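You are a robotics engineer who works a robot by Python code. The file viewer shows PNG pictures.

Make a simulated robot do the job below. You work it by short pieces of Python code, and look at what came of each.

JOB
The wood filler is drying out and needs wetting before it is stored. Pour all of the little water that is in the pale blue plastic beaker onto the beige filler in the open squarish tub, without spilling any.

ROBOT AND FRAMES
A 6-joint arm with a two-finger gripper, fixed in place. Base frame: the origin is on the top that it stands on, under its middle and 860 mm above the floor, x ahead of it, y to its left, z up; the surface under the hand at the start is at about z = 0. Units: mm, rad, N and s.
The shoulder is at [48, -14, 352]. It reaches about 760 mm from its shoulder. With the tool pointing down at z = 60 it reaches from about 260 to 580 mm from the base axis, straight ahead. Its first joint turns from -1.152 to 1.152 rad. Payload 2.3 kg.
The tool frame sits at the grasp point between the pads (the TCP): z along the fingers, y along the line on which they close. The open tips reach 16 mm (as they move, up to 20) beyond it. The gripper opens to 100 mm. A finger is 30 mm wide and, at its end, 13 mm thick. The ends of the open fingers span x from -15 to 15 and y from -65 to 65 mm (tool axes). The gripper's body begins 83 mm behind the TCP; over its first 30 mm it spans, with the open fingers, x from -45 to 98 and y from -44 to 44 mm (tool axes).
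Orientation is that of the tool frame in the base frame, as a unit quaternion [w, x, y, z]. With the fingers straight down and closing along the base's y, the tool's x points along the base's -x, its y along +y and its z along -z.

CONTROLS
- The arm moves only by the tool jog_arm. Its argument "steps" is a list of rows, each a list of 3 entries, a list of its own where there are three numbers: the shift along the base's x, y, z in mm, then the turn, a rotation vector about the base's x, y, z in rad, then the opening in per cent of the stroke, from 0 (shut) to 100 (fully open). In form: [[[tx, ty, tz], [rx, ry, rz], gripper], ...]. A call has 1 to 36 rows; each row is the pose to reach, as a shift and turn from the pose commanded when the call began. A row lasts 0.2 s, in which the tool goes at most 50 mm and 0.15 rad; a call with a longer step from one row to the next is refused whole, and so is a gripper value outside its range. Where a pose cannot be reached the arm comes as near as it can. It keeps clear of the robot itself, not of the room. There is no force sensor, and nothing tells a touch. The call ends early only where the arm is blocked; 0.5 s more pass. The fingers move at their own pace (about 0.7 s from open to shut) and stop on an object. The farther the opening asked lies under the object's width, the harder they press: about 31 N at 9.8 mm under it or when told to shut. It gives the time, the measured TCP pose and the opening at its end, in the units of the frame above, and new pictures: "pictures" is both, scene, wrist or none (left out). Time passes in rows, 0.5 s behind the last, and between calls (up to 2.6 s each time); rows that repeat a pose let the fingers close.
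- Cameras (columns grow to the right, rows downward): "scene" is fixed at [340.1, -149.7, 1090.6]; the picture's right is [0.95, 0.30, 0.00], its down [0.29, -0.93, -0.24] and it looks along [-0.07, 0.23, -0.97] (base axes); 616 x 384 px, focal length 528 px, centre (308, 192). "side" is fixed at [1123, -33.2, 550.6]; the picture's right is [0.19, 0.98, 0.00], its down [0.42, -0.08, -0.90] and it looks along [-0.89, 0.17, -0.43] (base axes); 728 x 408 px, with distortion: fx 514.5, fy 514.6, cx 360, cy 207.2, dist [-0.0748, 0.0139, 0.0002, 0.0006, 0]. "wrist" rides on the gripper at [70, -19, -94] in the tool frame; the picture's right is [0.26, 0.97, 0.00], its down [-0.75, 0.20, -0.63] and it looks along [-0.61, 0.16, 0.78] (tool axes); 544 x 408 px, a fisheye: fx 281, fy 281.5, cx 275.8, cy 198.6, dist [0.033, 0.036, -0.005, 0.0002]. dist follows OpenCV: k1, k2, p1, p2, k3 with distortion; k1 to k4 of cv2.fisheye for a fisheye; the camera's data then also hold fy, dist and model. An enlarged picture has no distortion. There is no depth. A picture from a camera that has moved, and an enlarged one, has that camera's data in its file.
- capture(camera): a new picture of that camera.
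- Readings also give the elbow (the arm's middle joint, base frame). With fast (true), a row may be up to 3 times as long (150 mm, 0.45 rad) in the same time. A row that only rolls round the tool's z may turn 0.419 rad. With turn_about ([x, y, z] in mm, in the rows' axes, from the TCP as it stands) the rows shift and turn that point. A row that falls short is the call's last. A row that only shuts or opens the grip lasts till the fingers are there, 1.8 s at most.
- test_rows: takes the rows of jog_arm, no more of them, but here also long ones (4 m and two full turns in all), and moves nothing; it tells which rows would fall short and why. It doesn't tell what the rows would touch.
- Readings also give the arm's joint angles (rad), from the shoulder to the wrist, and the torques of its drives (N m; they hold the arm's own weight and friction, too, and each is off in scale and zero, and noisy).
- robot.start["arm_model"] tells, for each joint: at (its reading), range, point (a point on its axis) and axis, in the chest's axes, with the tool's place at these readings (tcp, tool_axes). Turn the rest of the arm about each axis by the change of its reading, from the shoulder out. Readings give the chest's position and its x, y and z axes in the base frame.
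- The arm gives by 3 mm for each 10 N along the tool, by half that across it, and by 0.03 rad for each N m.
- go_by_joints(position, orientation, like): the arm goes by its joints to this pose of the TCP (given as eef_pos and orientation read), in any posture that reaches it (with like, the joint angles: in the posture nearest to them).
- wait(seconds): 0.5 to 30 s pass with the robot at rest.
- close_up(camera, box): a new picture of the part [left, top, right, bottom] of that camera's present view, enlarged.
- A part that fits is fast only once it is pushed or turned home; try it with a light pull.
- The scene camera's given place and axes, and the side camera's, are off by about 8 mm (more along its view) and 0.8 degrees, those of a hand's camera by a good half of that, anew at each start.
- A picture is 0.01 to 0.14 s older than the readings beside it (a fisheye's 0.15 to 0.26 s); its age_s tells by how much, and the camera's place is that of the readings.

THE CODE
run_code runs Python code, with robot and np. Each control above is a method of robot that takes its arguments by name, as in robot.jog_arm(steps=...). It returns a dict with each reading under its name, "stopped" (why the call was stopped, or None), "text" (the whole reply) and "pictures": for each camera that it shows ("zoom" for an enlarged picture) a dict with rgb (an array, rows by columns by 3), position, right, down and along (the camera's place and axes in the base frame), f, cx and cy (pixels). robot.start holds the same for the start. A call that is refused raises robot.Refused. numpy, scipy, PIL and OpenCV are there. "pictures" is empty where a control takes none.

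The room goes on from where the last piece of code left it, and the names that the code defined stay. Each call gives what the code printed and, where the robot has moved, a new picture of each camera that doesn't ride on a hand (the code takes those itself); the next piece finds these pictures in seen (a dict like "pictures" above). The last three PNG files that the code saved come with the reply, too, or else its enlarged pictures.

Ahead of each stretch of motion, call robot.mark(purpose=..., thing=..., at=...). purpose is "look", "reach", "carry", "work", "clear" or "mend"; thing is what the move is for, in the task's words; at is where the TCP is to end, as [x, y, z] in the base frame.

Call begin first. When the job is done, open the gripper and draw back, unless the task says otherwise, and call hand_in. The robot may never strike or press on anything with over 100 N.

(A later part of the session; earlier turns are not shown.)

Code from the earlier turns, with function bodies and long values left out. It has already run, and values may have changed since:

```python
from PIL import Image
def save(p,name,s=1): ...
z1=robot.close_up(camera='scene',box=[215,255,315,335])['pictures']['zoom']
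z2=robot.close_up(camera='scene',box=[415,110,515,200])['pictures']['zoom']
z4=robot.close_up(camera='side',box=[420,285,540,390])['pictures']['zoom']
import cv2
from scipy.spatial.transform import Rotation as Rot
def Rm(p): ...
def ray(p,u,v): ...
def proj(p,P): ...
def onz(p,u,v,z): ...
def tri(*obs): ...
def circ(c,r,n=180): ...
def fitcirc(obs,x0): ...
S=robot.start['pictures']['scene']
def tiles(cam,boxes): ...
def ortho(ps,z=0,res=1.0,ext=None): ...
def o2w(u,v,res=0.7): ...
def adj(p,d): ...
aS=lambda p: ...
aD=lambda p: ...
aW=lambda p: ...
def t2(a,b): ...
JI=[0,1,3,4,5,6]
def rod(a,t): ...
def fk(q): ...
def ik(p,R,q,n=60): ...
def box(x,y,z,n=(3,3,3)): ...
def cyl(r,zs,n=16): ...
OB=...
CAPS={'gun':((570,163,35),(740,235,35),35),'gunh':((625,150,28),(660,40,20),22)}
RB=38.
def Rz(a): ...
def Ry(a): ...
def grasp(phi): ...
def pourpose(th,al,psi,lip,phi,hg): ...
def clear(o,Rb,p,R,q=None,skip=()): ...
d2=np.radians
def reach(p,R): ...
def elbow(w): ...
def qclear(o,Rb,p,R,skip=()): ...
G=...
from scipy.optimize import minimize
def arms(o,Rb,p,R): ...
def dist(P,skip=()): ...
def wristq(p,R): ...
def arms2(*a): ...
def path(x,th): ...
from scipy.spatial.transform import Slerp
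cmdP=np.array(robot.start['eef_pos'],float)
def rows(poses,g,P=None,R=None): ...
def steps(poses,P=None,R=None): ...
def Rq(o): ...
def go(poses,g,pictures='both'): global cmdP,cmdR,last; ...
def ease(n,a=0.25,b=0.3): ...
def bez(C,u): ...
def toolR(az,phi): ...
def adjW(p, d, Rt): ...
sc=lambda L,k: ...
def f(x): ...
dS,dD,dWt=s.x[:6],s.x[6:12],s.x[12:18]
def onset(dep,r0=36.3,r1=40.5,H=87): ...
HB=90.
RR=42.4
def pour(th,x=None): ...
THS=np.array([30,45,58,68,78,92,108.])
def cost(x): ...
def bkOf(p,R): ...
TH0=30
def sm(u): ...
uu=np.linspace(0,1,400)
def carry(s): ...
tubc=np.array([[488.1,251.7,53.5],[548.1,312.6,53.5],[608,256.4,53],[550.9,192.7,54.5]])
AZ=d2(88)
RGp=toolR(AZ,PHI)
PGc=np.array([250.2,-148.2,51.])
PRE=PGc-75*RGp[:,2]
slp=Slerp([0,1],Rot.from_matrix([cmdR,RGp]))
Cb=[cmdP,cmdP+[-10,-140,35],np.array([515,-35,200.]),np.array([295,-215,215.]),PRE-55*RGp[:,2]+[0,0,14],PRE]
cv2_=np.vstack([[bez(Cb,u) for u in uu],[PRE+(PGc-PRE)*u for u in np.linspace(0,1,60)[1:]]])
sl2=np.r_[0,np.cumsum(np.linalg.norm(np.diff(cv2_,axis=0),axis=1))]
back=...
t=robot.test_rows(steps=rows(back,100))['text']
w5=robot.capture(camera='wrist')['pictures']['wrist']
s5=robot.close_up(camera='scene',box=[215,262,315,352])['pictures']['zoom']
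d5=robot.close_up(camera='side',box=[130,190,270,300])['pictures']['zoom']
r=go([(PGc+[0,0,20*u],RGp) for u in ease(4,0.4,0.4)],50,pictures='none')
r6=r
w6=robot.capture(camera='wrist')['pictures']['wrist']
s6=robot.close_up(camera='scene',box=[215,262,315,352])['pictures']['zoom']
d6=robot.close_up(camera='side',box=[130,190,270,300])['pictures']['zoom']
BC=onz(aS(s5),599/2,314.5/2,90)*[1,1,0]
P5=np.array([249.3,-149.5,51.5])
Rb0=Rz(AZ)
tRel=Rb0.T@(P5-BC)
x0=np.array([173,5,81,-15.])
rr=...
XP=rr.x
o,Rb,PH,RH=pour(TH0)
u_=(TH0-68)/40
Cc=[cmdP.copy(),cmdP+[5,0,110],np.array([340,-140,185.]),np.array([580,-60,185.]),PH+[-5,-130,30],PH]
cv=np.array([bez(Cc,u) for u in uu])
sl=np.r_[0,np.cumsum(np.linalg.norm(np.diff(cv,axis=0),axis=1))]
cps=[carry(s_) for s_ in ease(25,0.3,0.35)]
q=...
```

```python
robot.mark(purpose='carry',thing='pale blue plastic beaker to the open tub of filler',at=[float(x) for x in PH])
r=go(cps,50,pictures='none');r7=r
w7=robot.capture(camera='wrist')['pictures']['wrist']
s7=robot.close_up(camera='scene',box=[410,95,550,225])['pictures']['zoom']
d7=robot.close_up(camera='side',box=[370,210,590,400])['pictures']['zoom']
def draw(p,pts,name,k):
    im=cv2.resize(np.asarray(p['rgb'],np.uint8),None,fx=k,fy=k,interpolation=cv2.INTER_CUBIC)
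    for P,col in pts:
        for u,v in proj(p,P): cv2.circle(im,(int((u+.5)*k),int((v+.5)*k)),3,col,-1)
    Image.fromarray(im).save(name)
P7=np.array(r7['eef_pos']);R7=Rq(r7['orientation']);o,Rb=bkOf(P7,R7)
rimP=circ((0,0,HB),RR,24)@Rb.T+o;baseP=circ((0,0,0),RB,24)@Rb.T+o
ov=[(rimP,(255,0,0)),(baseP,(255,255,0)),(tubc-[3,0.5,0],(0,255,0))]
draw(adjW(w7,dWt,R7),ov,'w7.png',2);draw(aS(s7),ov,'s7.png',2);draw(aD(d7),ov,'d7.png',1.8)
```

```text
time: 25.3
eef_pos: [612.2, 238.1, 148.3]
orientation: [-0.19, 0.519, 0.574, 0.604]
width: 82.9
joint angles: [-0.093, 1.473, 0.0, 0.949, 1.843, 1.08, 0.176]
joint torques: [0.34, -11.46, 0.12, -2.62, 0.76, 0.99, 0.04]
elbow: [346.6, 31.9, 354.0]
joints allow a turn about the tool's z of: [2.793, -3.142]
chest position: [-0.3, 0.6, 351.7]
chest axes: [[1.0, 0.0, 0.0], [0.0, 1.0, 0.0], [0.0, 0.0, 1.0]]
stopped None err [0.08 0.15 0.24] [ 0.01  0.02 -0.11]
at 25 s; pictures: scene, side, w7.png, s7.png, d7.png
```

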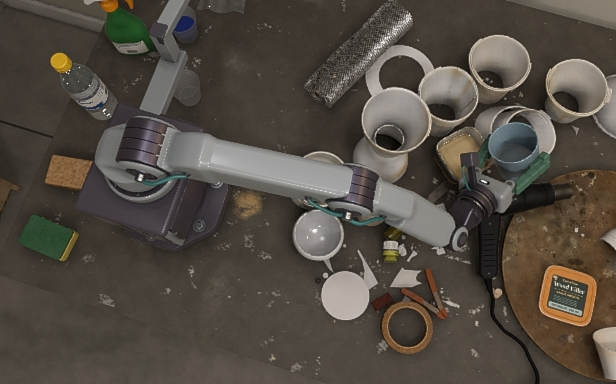

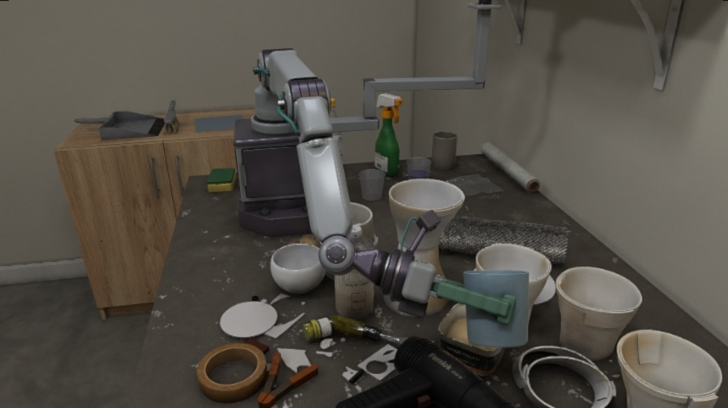

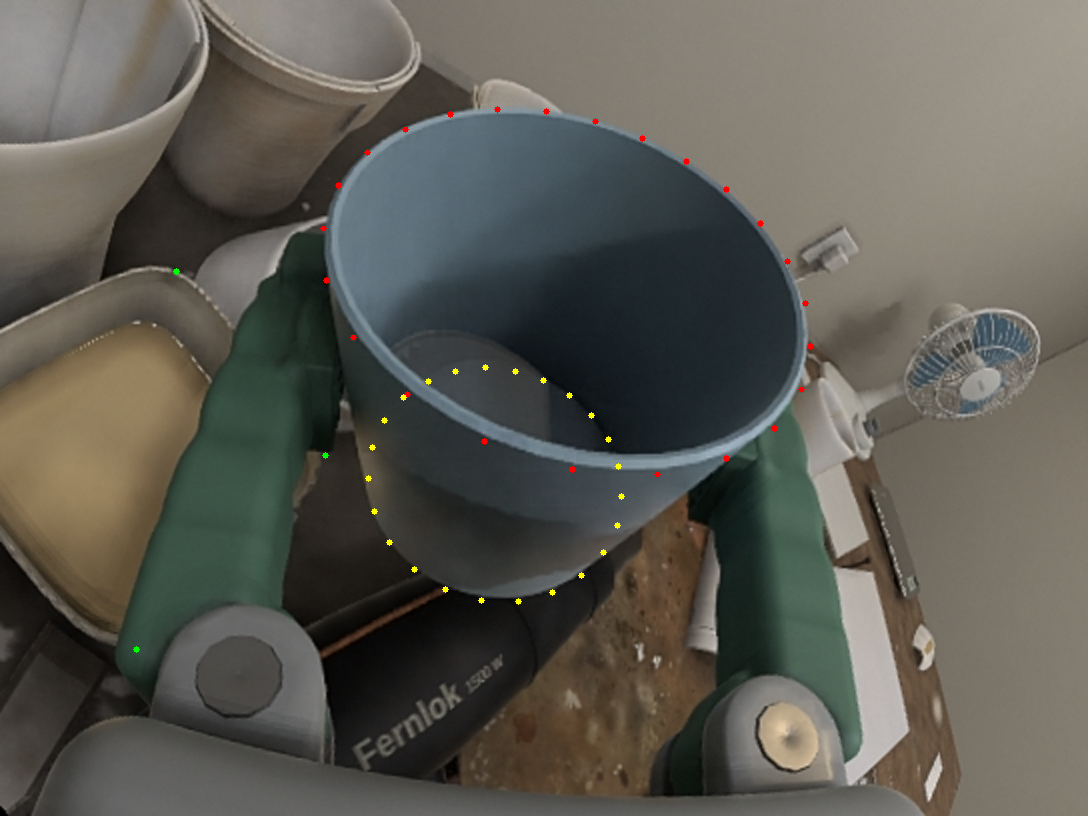

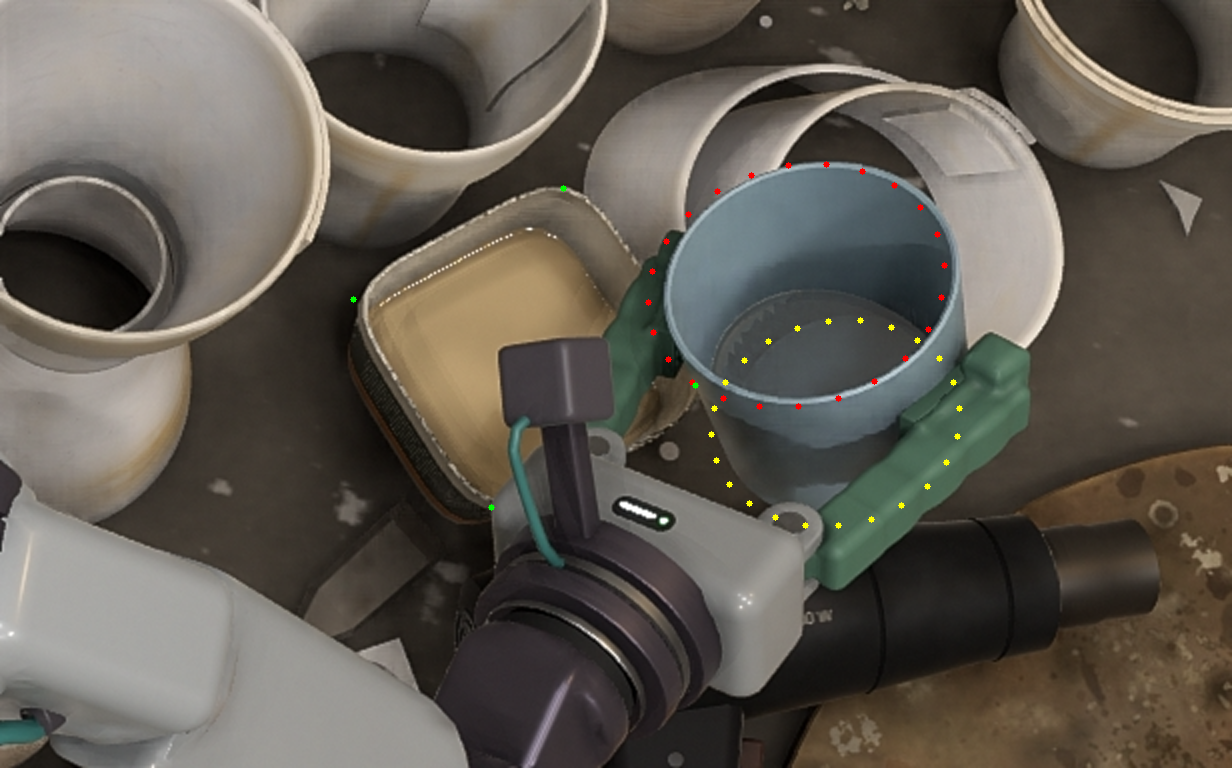

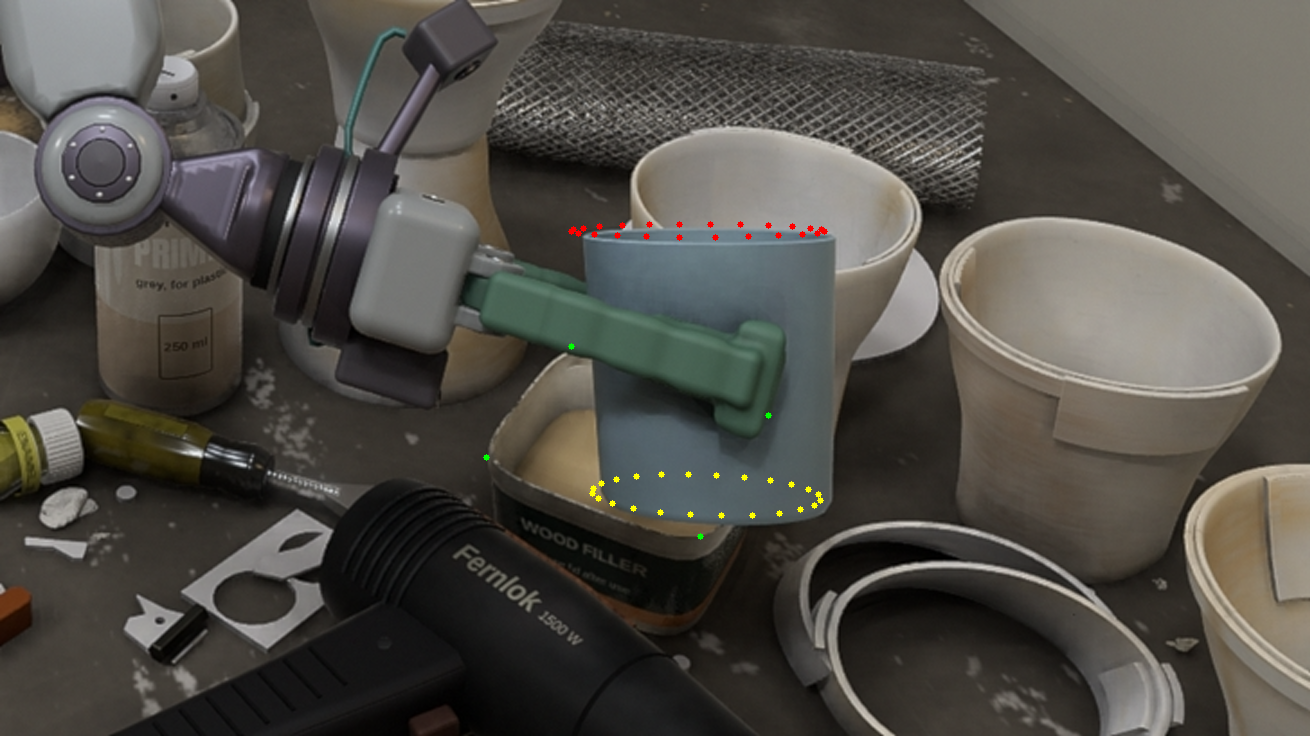

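```python
TUB=np.array([543.8,252.5,53.5])
ths=[32,37,44,51,58,64,69,73,77,81,85,89,94,99,104,108,110]
pp=[pour(t)[2:] for t in ths];pp+= [pp[-1]]*5
print(steps(pp).max(0));c=arms2(*pour(110));print([(k,round(c[k])) for k in sorted(c,key=c.get)[:5]])
t=robot.test_rows(steps=rows(pp,50))['text'];print(t);assert t.startswith('every')
robot.mark(purpose='work',thing='pour the water from the beaker onto the filler in the tub',at=[float(x) for x in pp[-1][0]])
r=go(pp,50,pictures='none');r8=r
w8=robot.capture(camera='wrist')['pictures']['wrist'];save(w8,'w8.png',2)
s8=robot.close_up(camera='scene',box=[410,95,550,225])['pictures']['zoom'];save(s8,'s8.png',2)
d8=robot.close_up(camera='side',box=[390,240,570,400])['pictures']['zoom'];save(d8,'d8.png',1.8)
```

```text
[5.03 0.13]
[('cam-tall', 27), ('bk-pot2', 28), ('fing-tub', 30), ('wrist-can', 36), ('bk-tub', 39)]
every row is in reach
time: 29.8
eef_pos: [576.4, 247.7, 147.4]
orientation: [0.262, -0.01, 0.78, 0.567]
width: 82.9
joint angles: [-0.119, 1.361, 0.0, 1.232, 1.93, 1.107, -1.494]
joint torques: [0.1, -11.19, 0.01, -2.54, 0.5, 0.95, 0.06]
elbow: [344.0, 41.9, 389.8]
joints allow a turn about the tool's z of: [4.363, -1.396]
chest position: [-0.3, 0.6, 351.7]
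chest axes: [[1.0, 0.0, 0.0], [0.0, 1.0, 0.0], [0.0, 0.0, 1.0]]
stopped None err [-0.38 -1.57 -0.43] [-0.09  0.23  0.05]
at 30 s; pictures: scene, side, w8.png, s8.png, d8.png
```

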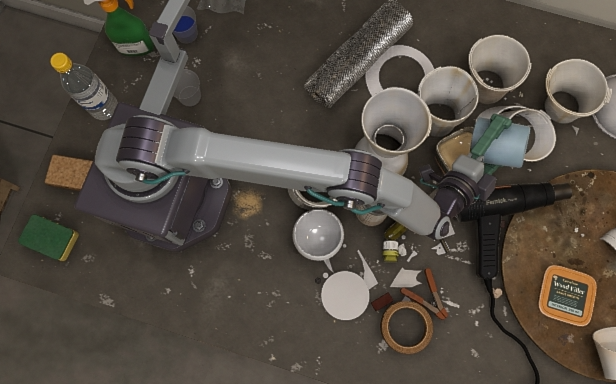

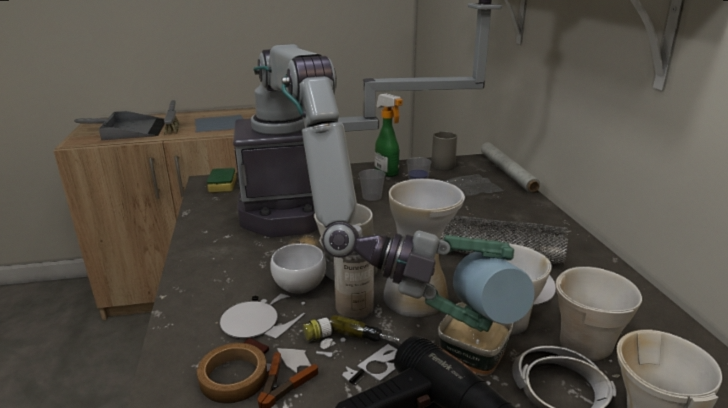

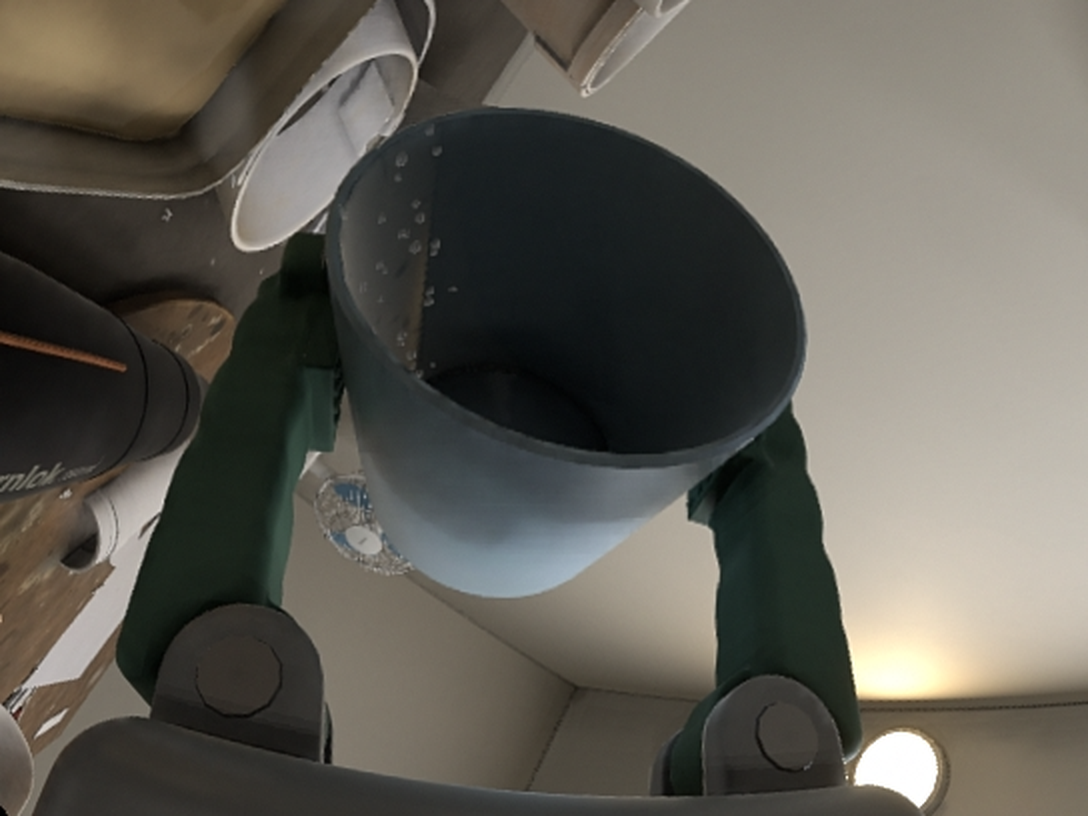

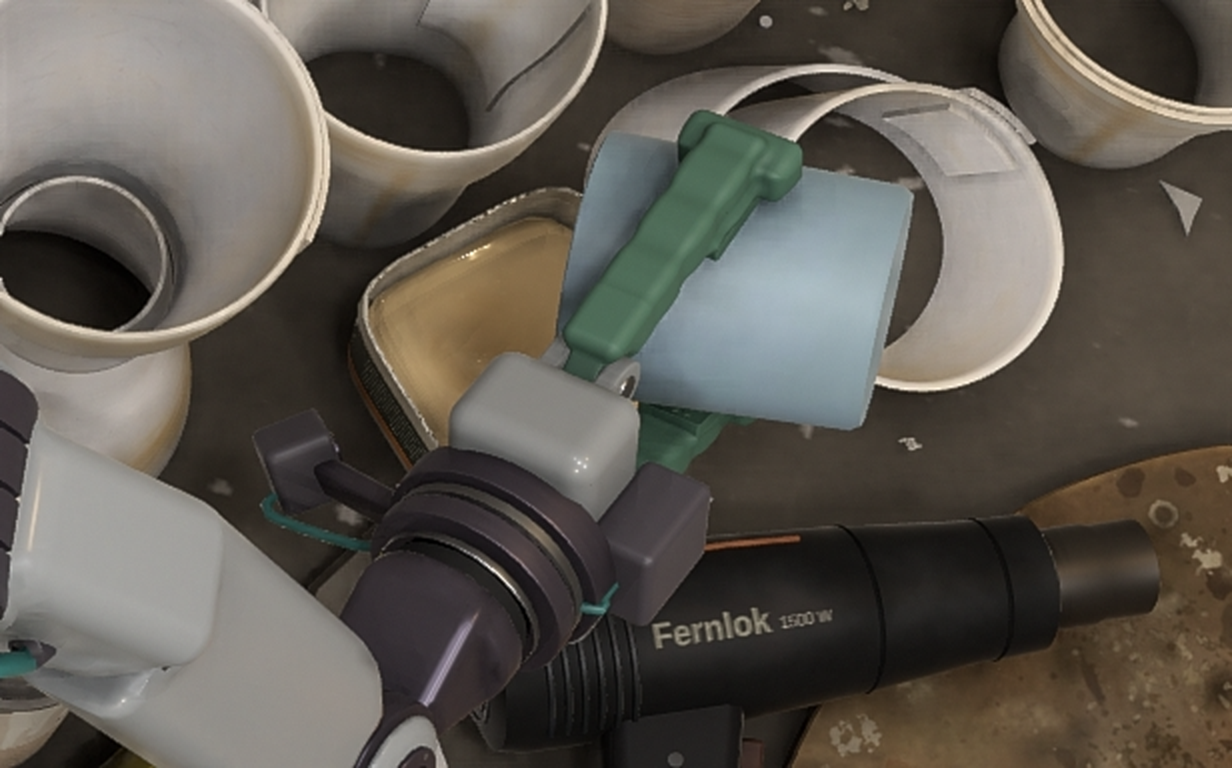

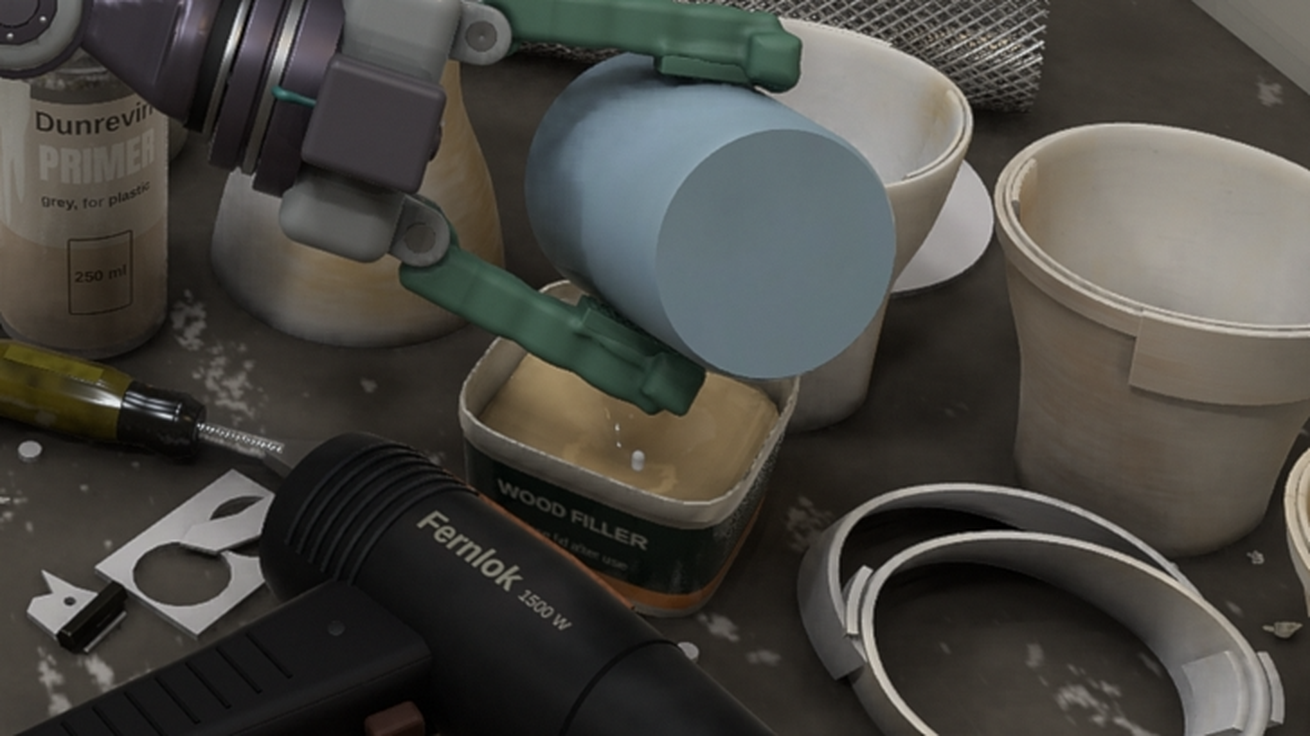

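```python
r=robot.wait(seconds=2);print(r['text'])
w9=robot.close_up(camera='wrist',box=[100,20,420,260])['pictures']['zoom'];Image.fromarray(np.clip(w9['rgb']*1.6,0,255).astype(np.uint8)).resize((1088,816),Image.LANCZOS).save('w9.png')
d9=robot.close_up(camera='side',box=[420,285,540,390])['pictures']['zoom'];save(d9,'d9.png',1.8)
```

```text
time: 31.8
eef_pos: [576.4, 247.7, 147.3]
orientation: [0.262, -0.01, 0.78, 0.567]
width: 82.9
joint angles: [-0.119, 1.361, 0.0, 1.232, 1.93, 1.107, -1.494]
joint torques: [0.08, -11.25, 0.03, -2.31, 0.5, 0.96, 0.07]
elbow: [344.0, 41.9, 389.8]
chest position: [-0.3, 0.6, 351.7]
chest axes: [[1.0, 0.0, 0.0], [0.0, 1.0, 0.0], [0.0, 0.0, 1.0]]
at 32 s; pictures: scene, side, w9.png, d9.png
```

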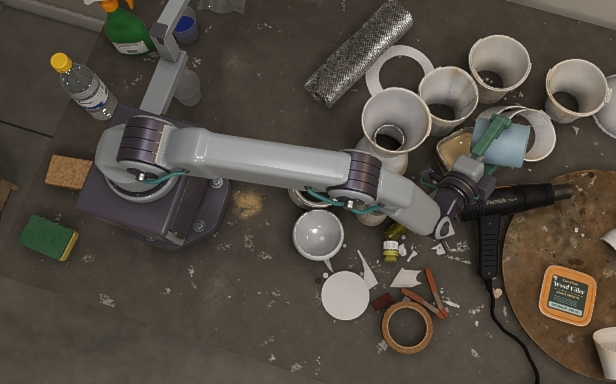

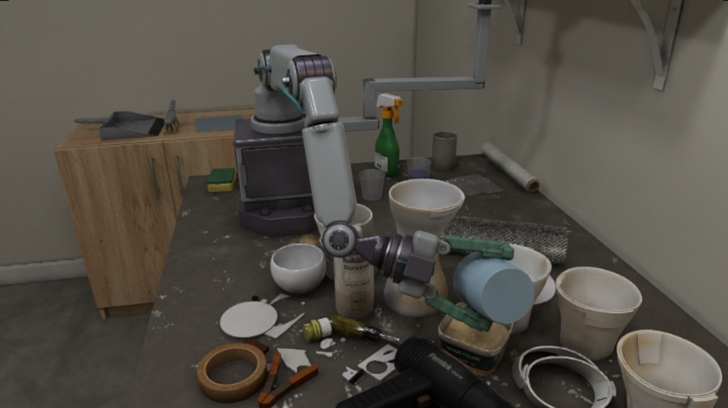

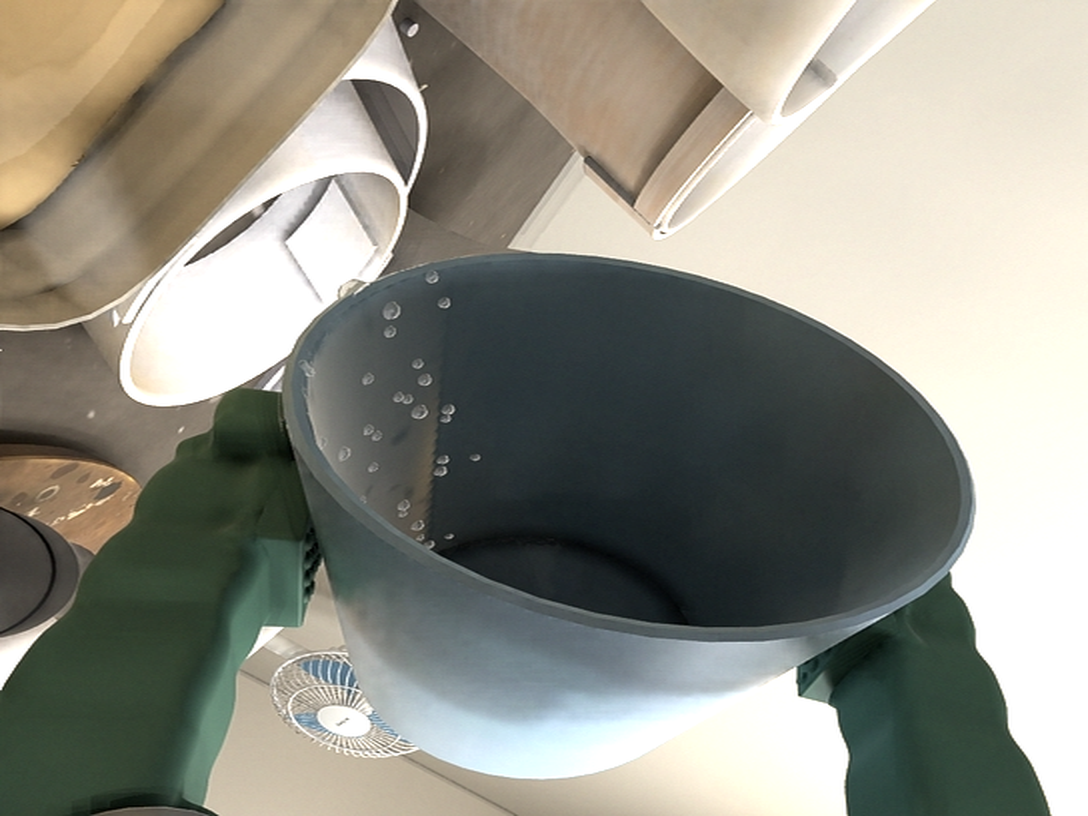

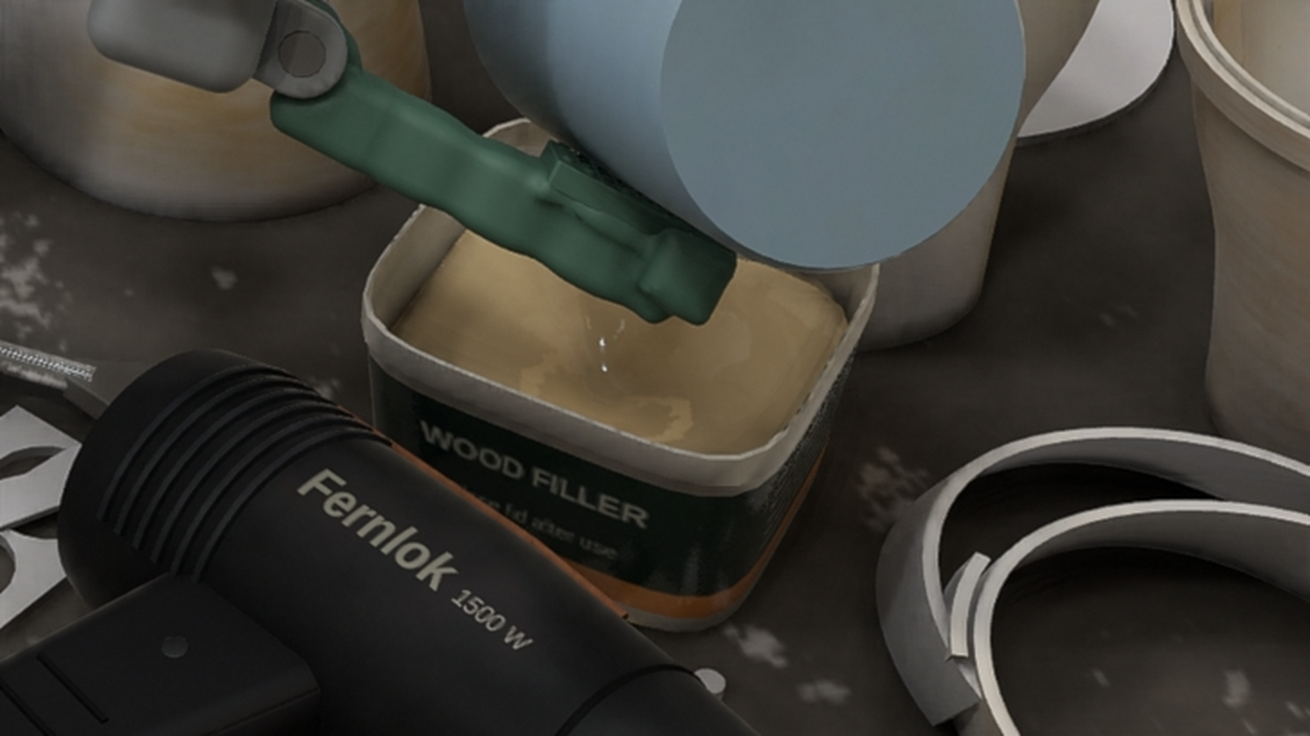

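```python
PD=np.array([246.8,-144.5,50.6])
_,_,PH,RH=pour(TH0)
Cc=[PD,PD+[0,0,160],np.array([335,-140,185.]),np.array([580,-60,185.]),PH+[-5,-130,35],PH]
cv=np.array([bez(Cc,u) for u in uu]);sl=np.r_[0,np.cumsum(np.linalg.norm(np.diff(cv,axis=0),axis=1))]
dense=[pour(t)[2:] for t in np.linspace(110,30,161)]+[carry(s_) for s_ in np.linspace(1,0,401)[1:]]
# a little more height while righting it
for i in range(len(dense)):
    k=np.interp(i,[0,80,160,260],[0,7,6,0]);dense[i]=(dense[i][0]+[0,0,k],dense[i][1])
st=steps(dense[1:],*dense[0]);m=np.r_[0,np.cumsum(np.hypot(st[:,0]/42,st[:,1]/0.145))];print(m[-1])
idx=[np.interp(u*m[-1],m,np.arange(len(m))) for u in ease(36,0.07,0.36)]
SL=Slerp(np.arange(len(dense)),Rot.from_matrix([d[1] for d in dense]));DP=np.array([d[0] for d in dense])
ret=[(np.array([np.interp(i,np.arange(len(dense)),DP[:,k]) for k in range(3)]),SL(i).as_matrix()) for i in idx]
st=steps(ret);print(st.max(0),st[:,1].max())
q=np.array(r8['joint angles'])[JI]
for (p,R),s_ in zip(ret,st):
    q,e=ik(p,R,q);c=arms2(*bkOf(p,R),p,R);print(p,s_,round(e,3),[(k,round(c[k])) for k in sorted(c,key=c.get)[:2]])
print(np.degrees(Rot.from_matrix(ret[-1][1]@RGp.T).as_rotvec()))
print(robot.test_rows(steps=rows(ret,50))['text'])
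```

```text
27.64262787508898
[40.47  0.14] 0.1414631630003867
[578.24 249.12 147.5 ] [1.5  0.03] 0.0 [('cam-tall', 27), ('bk-pot2', 29)]
[582.45 248.64 146.39] [4.38 0.08] 0.0 [('cam-tall', 27), ('fing-tub', 28)]
[588.72 247.74 144.21] [6.69 0.13] 0.0 [('fing-tub', 25), ('cam-tall', 28)]
[594.69 246.62 141.55] [6.63 0.14] 0.0 [('fing-tub', 24), ('fing-gun', 30)]
[599.91 245.37 139.98] [5.6  0.14] 0.0 [('fing-tub', 22), ('fing-gun', 29)]
[604.3  244.03 139.68] [4.6  0.14] 0.0 [('fing-tub', 21), ('fing-gun', 29)]
[607.77 242.65 140.02] [3.75 0.14] 0.0 [('fing-tub', 22), ('bk-gun', 26)]
[610.27 241.28 141.78] [3.35 0.14] 0.0 [('bk-gun', 25), ('fing-tub', 25)]
[611.77 239.97 144.04] [3.01 0.14] 0.0 [('bk-gun', 25), ('fing-tub', 30)]
[612.26 238.77 146.65] [2.92 0.14] 0.0 [('bk-gun', 26), ('bk-tub', 32)]
[611.74 237.73 150.08] [3.62 0.14] 0.0 [('bk-gun', 30), ('bk-tub', 32)]
[610.34 234.85 154.54] [5.49 0.14] 0.0 [('bk-gun', 34), ('bk-tub', 36)]
[608.93 209.9  159.66] [25.51  0.11] 0.0 [('bk-gun', 33), ('bk-tub', 44)]
[606.22 183.28 164.07] [27.12  0.11] 0.0 [('bk-gun', 35), ('bk-tub', 52)]
[601.44 154.82 167.88] [29.11  0.1 ] 0.0 [('bk-gun', 40), ('reach', 62)]
[593.68 124.31 171.1 ] [31.65  0.09] 0.0 [('bk-gun', 47), ('reach', 61)]
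[581.72  91.56 173.77] [34.97  0.07] 0.0 [('bk-gun', 57), ('reach', 63)]
[564.18  56.72 176.79] [39.12  0.04] 0.0 [('reach', 69), ('bk-gun', 75)]
[541.72  23.17 179.56] [40.47  0.02] 0.0 [('pitch', 70), ('fing-can', 70)]
[515.54  -7.4  181.58] [40.3   0.03] 0.0 [('pitch', 64), ('fing-can', 68)]
[486.3  -34.93 182.88] [40.19  0.03] 0.0 [('pitch', 58), ('fing-can', 78)]
[454.55 -59.52 183.37] [40.16  0.03] 0.0 [('pitch', 54), ('bk-can', 90)]
[420.75 -81.27 182.81] [40.2   0.03] 0.0 [('pitch', 52), ('bk-bowl', 81)]
[386.57 -99.65 180.77] [38.86  0.03] 0.0 [('pitch', 50), ('bk-bowl', 72)]
[ 354.05 -114.32  176.76] [35.9   0.02] 0.0 [('pitch', 51), ('bk-bowl', 67)]
[ 323.92 -125.71  170.02] [32.91  0.02] 0.0 [('pitch', 52), ('bk-bowl', 64)]
[ 297.27 -134.07  159.47] [29.86  0.01] 0.0 [('pitch', 55), ('bk-bowl', 62)]
[ 275.91 -139.53  144.32] [26.75  0.01] 0.0 [('pitch', 59), ('bk-bowl', 62)]
[ 261.58 -142.45  125.75] [23.64  0.  ] 0.0 [('pitch', 62), ('bk-bowl', 64)]
[ 253.62 -143.74  106.86] [20.53  0.  ] 0.0 [('bk-table', 55), ('pitch', 64)]
[ 249.67 -144.24   89.93] [17.39  0.  ] 0.0 [('bk-table', 38), ('pitch', 66)]
[ 247.85 -144.42   75.81] [14.23  0.  ] 0.0 [('bk-table', 24), ('body-table', 54)]
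[ 247.11 -144.48   64.77] [11.07  0.  ] 0.0 [('bk-table', 13), ('body-table', 43)]
[ 246.86 -144.5    56.88] [7.9 0. ] 0.0 [('bk-table', 5), ('body-table', 35)]
[ 246.8  -144.5    52.16] [4.73 0.  ] 0.0 [('bk-table', 1), ('body-table', 31)]
[ 246.8 -144.5   50.6] [1.56 0.  ] 0.0 [('bk-table', -1), ('body-table', 29)]
[ 0. -0.  0.]
every row is in reach
at 32 s; pictures: scene, side
```

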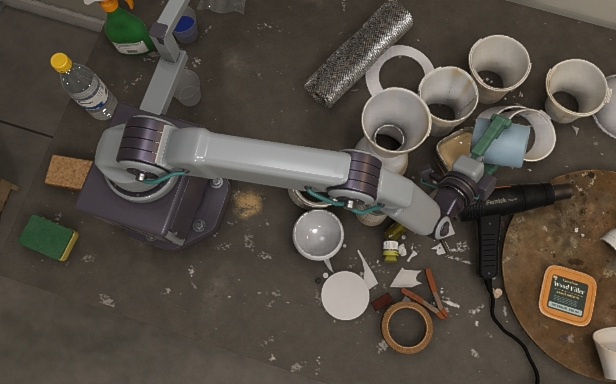

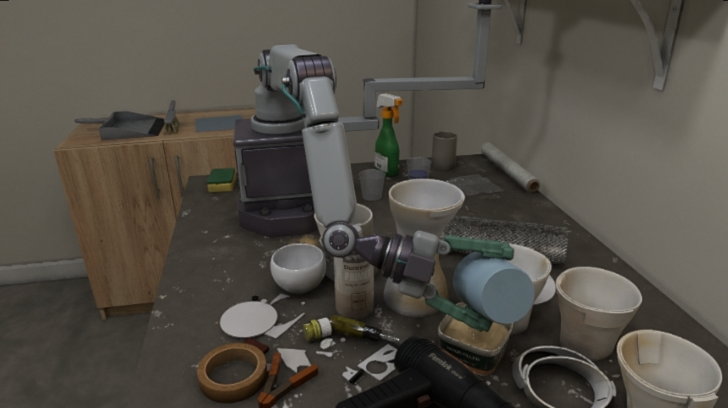

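```python
robot.mark(purpose='carry',thing='empty pale blue beaker back to its place',at=[float(x) for x in PD])
r=go(ret,50,pictures='none');r10=r
w10=robot.capture(camera='wrist')['pictures']['wrist']
Image.fromarray(np.hstack([w5['rgb'],w10['rgb']]).astype(np.uint8)).resize((1632,612),Image.LANCZOS).save('w10.png')
d10=robot.close_up(camera='side',box=[130,190,270,300])['pictures']['zoom'];save(d10,'d10.png',1.5)
t10=robot.close_up(camera='scene',box=[415,110,515,200])['pictures']['zoom']
Image.fromarray(np.hstack([z2['rgb'],t10['rgb']]).astype(np.uint8)).save('t10.png')
```

```text
time: 39.2
eef_pos: [245.4, -145.4, 51.7]
orientation: [-0.413, 0.578, 0.56, 0.427]
width: 82.2
joint angles: [0.969, 1.503, 0.0, 1.429, 0.609, 1.443, 0.124]
joint torques: [0.31, -8.46, 0.05, -0.11, 0.2, 0.9, 0.03]
elbow: [195.5, -289.0, 344.6]
joints allow a turn about the tool's z of: [2.793, -3.142]
chest position: [-0.3, 0.6, 351.7]
chest axes: [[1.0, 0.0, 0.0], [0.0, 1.0, 0.0], [0.0, 0.0, 1.0]]
stopped None err [-1.4 -0.9  1.1] [-0.14 -0.04  0.15]
at 39 s; pictures: scene, side, w10.png, d10.png, t10.png
```

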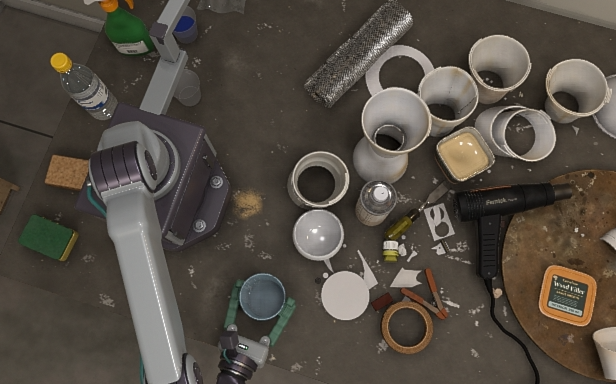

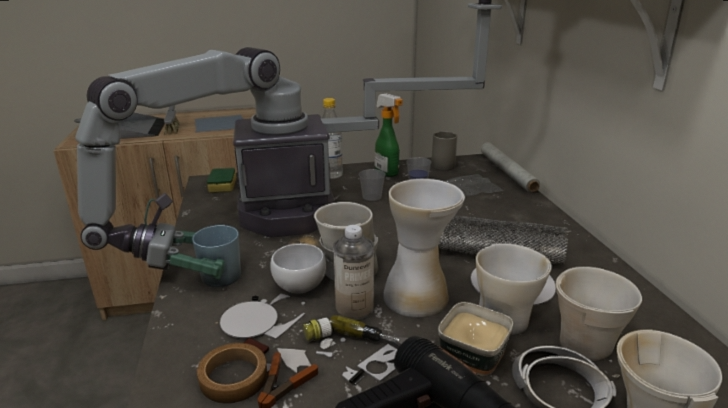

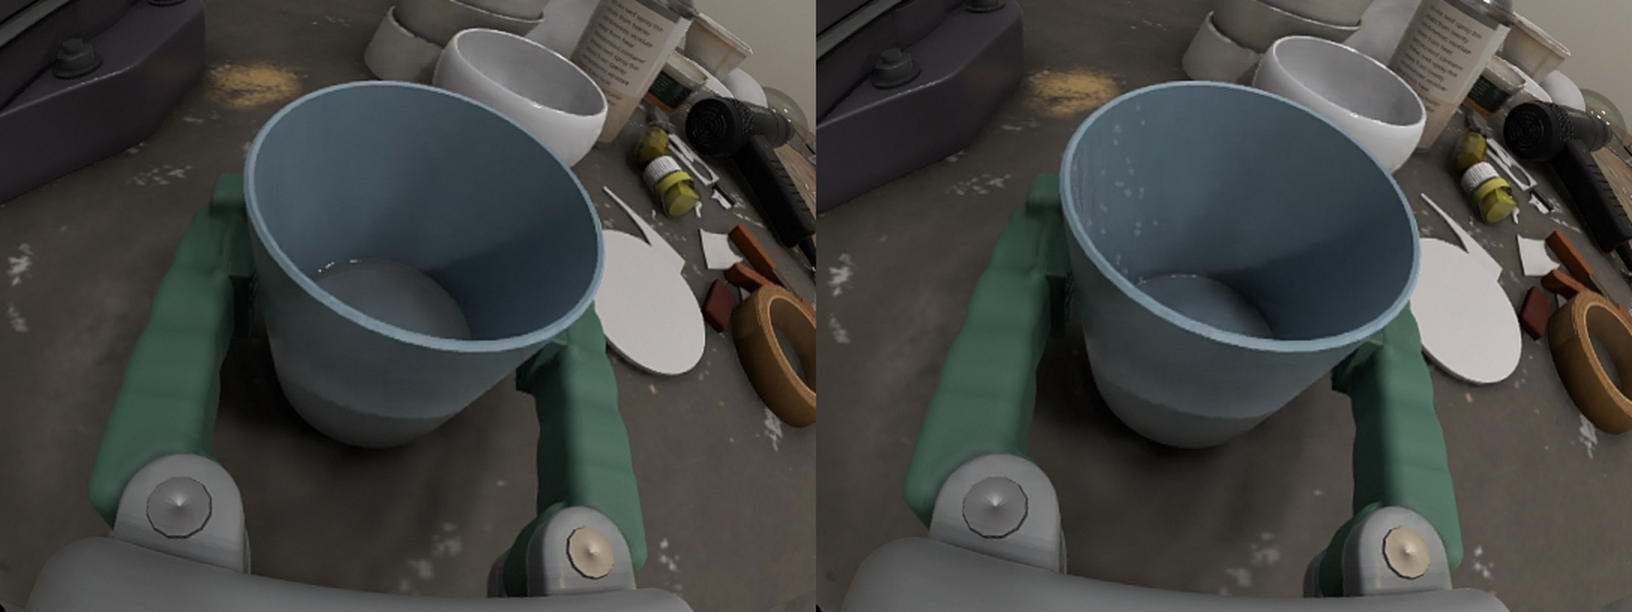

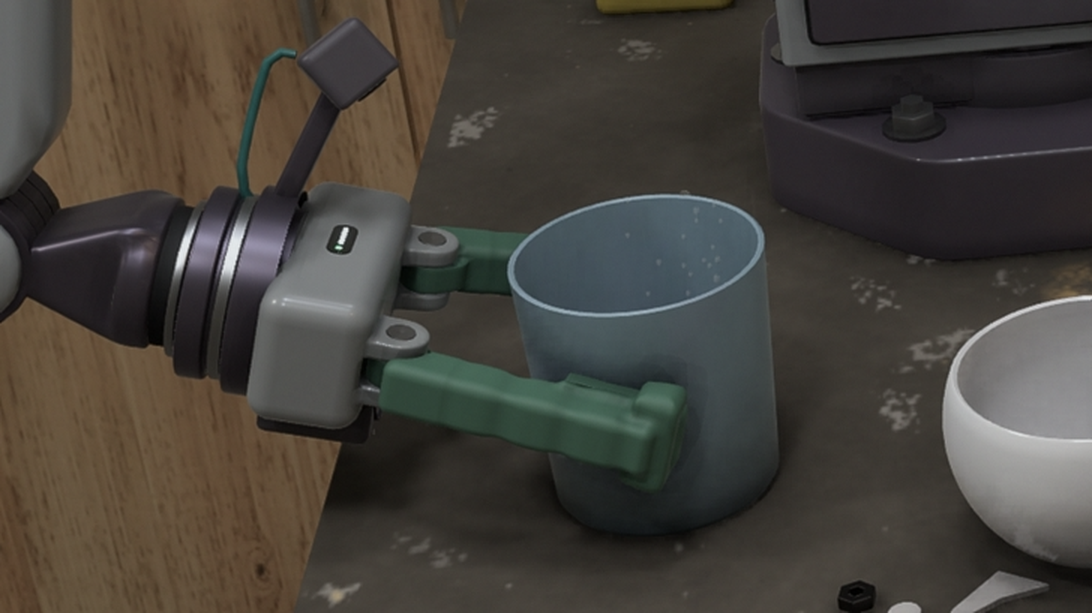

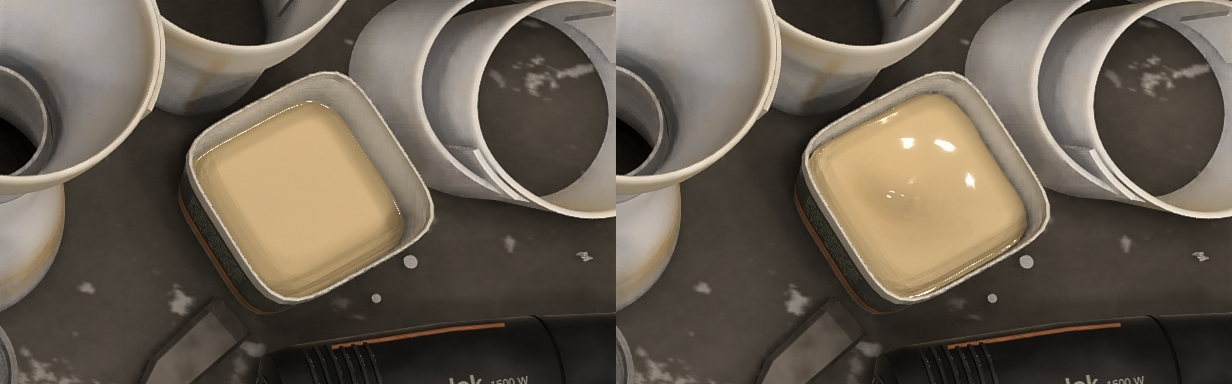

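```python
s11=robot.close_up(camera='scene',box=[215,262,315,352])['pictures']['zoom']
Image.fromarray(np.clip(np.hstack([s5['rgb'][30:290,170:430],s11['rgb'][20:280,160:420]])*1.4,0,255).astype(np.uint8)).resize((1300,650),Image.LANCZOS).save('s11.png')
w11=robot.close_up(camera='wrist',box=[170,120,350,240])['pictures']['zoom'];Image.fromarray(np.clip(w11['rgb']*1.8,0,255).astype(np.uint8)).resize((1088,816),Image.LANCZOS).save('w11.png')
d11=robot.close_up(camera='side',box=[420,285,540,390])['pictures']['zoom']
Image.fromarray(np.clip(np.hstack([z4['rgb'],d11['rgb']])*1.3,0,255).astype(np.uint8)).save('d11.png')
```

```text
at 39 s; pictures: s11.png, w11.png, d11.png
```

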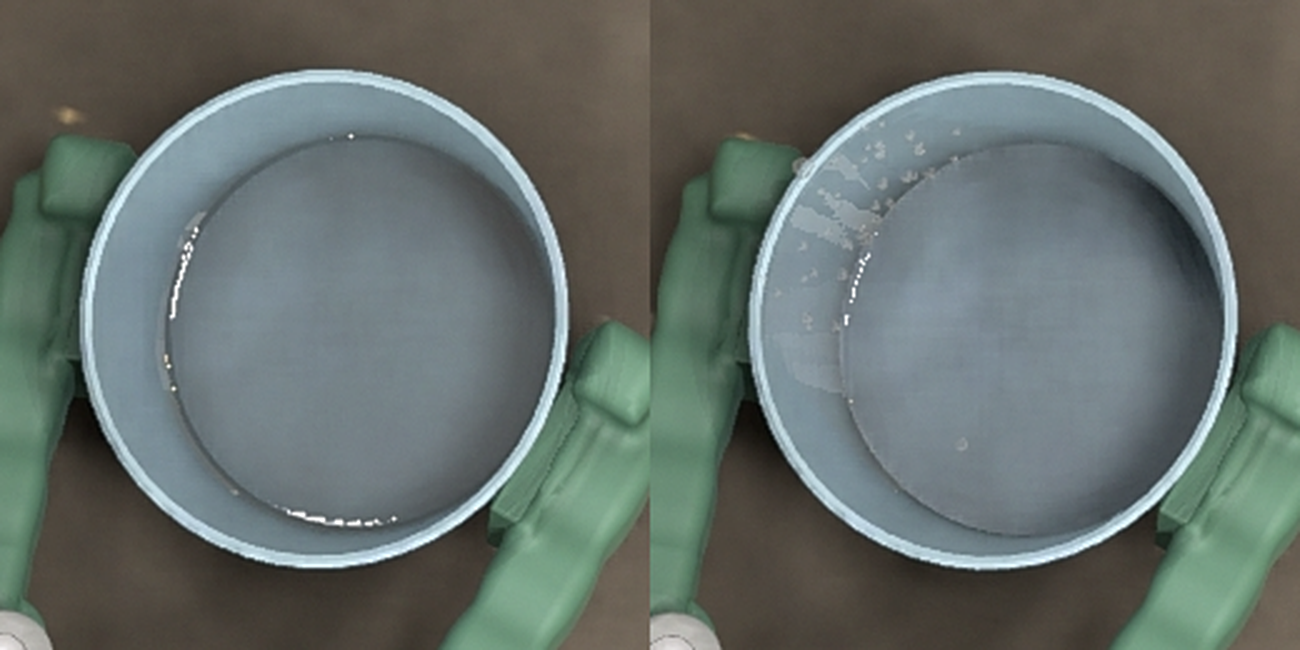

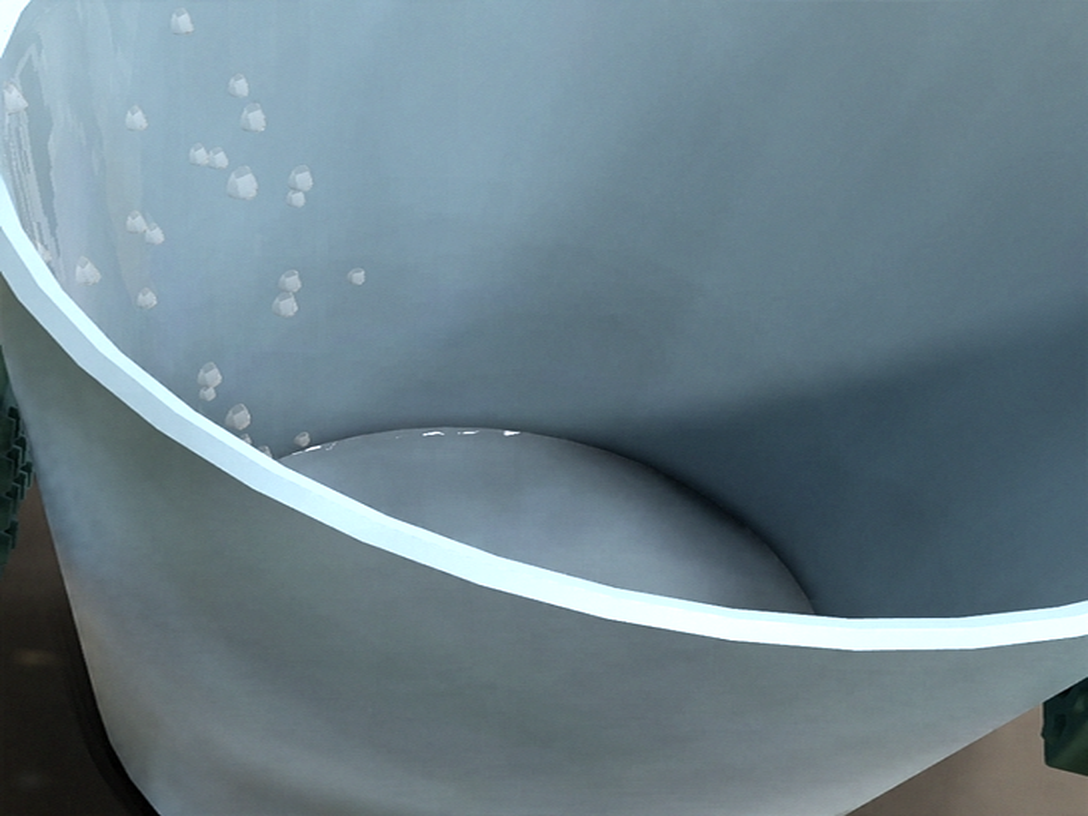

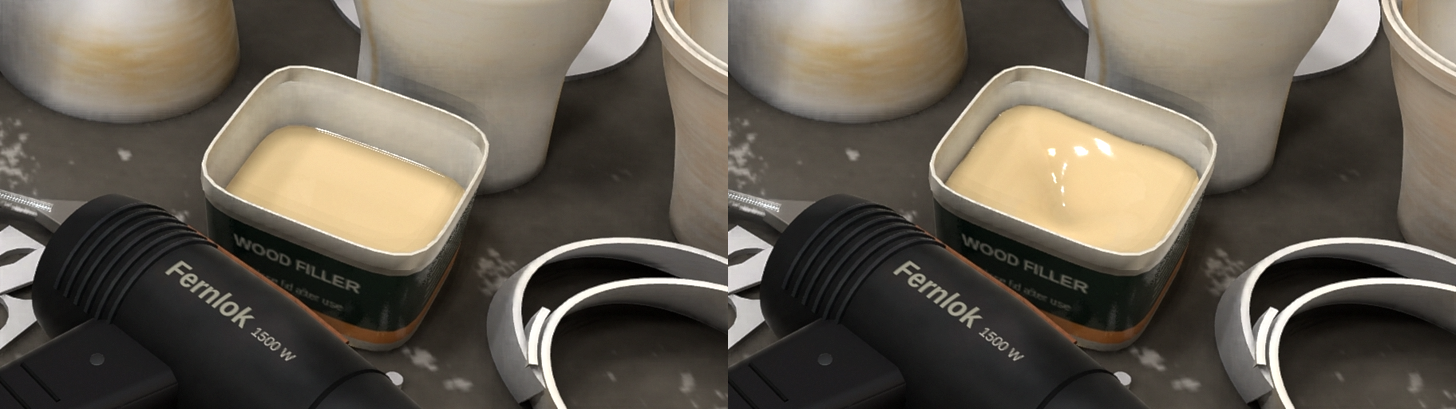

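```python
P_=cmdP.copy();PE=P_-85*RGp[:,2]+[0,0,85]
Ce=[P_,P_-60*RGp[:,2],P_-90*RGp[:,2]+[0,0,10],PE]
out=[(P_,RGp)]*3+[(bez(Ce,u),RGp) for u in ease(9,0.4,0.35)]
t=robot.test_rows(steps=rows(out,100))['text'];print(t,steps(out).max(0));assert t.startswith('every')
robot.mark(purpose='clear',thing='pale blue plastic beaker',at=[float(x) for x in PE])
r=go(out,100,pictures='none')
Sf=robot.capture(camera='scene')['pictures']['scene'];Df=robot.capture(camera='side')['pictures']['side']
df=np.abs(cv2.GaussianBlur(np.asarray(Sf['rgb'],np.float32),(3,3),0)-cv2.GaussianBlur(np.asarray(S['rgb'],np.float32),(3,3),0)).max(2)
Image.fromarray(np.clip(df*5,0,255).astype(np.uint8)).resize((1232,768)).save('diff.png')
e1=robot.close_up(camera='scene',box=[215,255,315,335])['pictures']['zoom']
Image.fromarray(np.hstack([z1['rgb'],e1['rgb']]).astype(np.uint8)).save('e1.png')
e2=robot.close_up(camera='side',box=[280,150,660,408])['pictures']['zoom'];save(e2,'e2.png',1.5)
```

```text
every row is in reach [24.42  0.  ]
time: 42.2
eef_pos: [243.1, -225.6, 160.2]
orientation: [-0.413, 0.578, 0.56, 0.427]
width: 100.3
joint angles: [1.066, 1.265, 0.0, 1.326, 0.522, 1.749, 0.276]
joint torques: [-0.16, -9.55, 0.05, -0.87, 0.33, 1.03, 0.03]
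elbow: [163.3, -297.8, 416.2]
joints allow a turn about the tool's z of: [2.618, -3.142]
chest position: [-0.3, 0.6, 351.7]
chest axes: [[1.0, 0.0, 0.0], [0.0, 1.0, 0.0], [0.0, 0.0, 1.0]]
stopped None err [-0.86  0.14 -0.25] [-0.14 -0.04  0.15]
at 42 s; pictures: scene, side, diff.png, e1.png, e2.png
```

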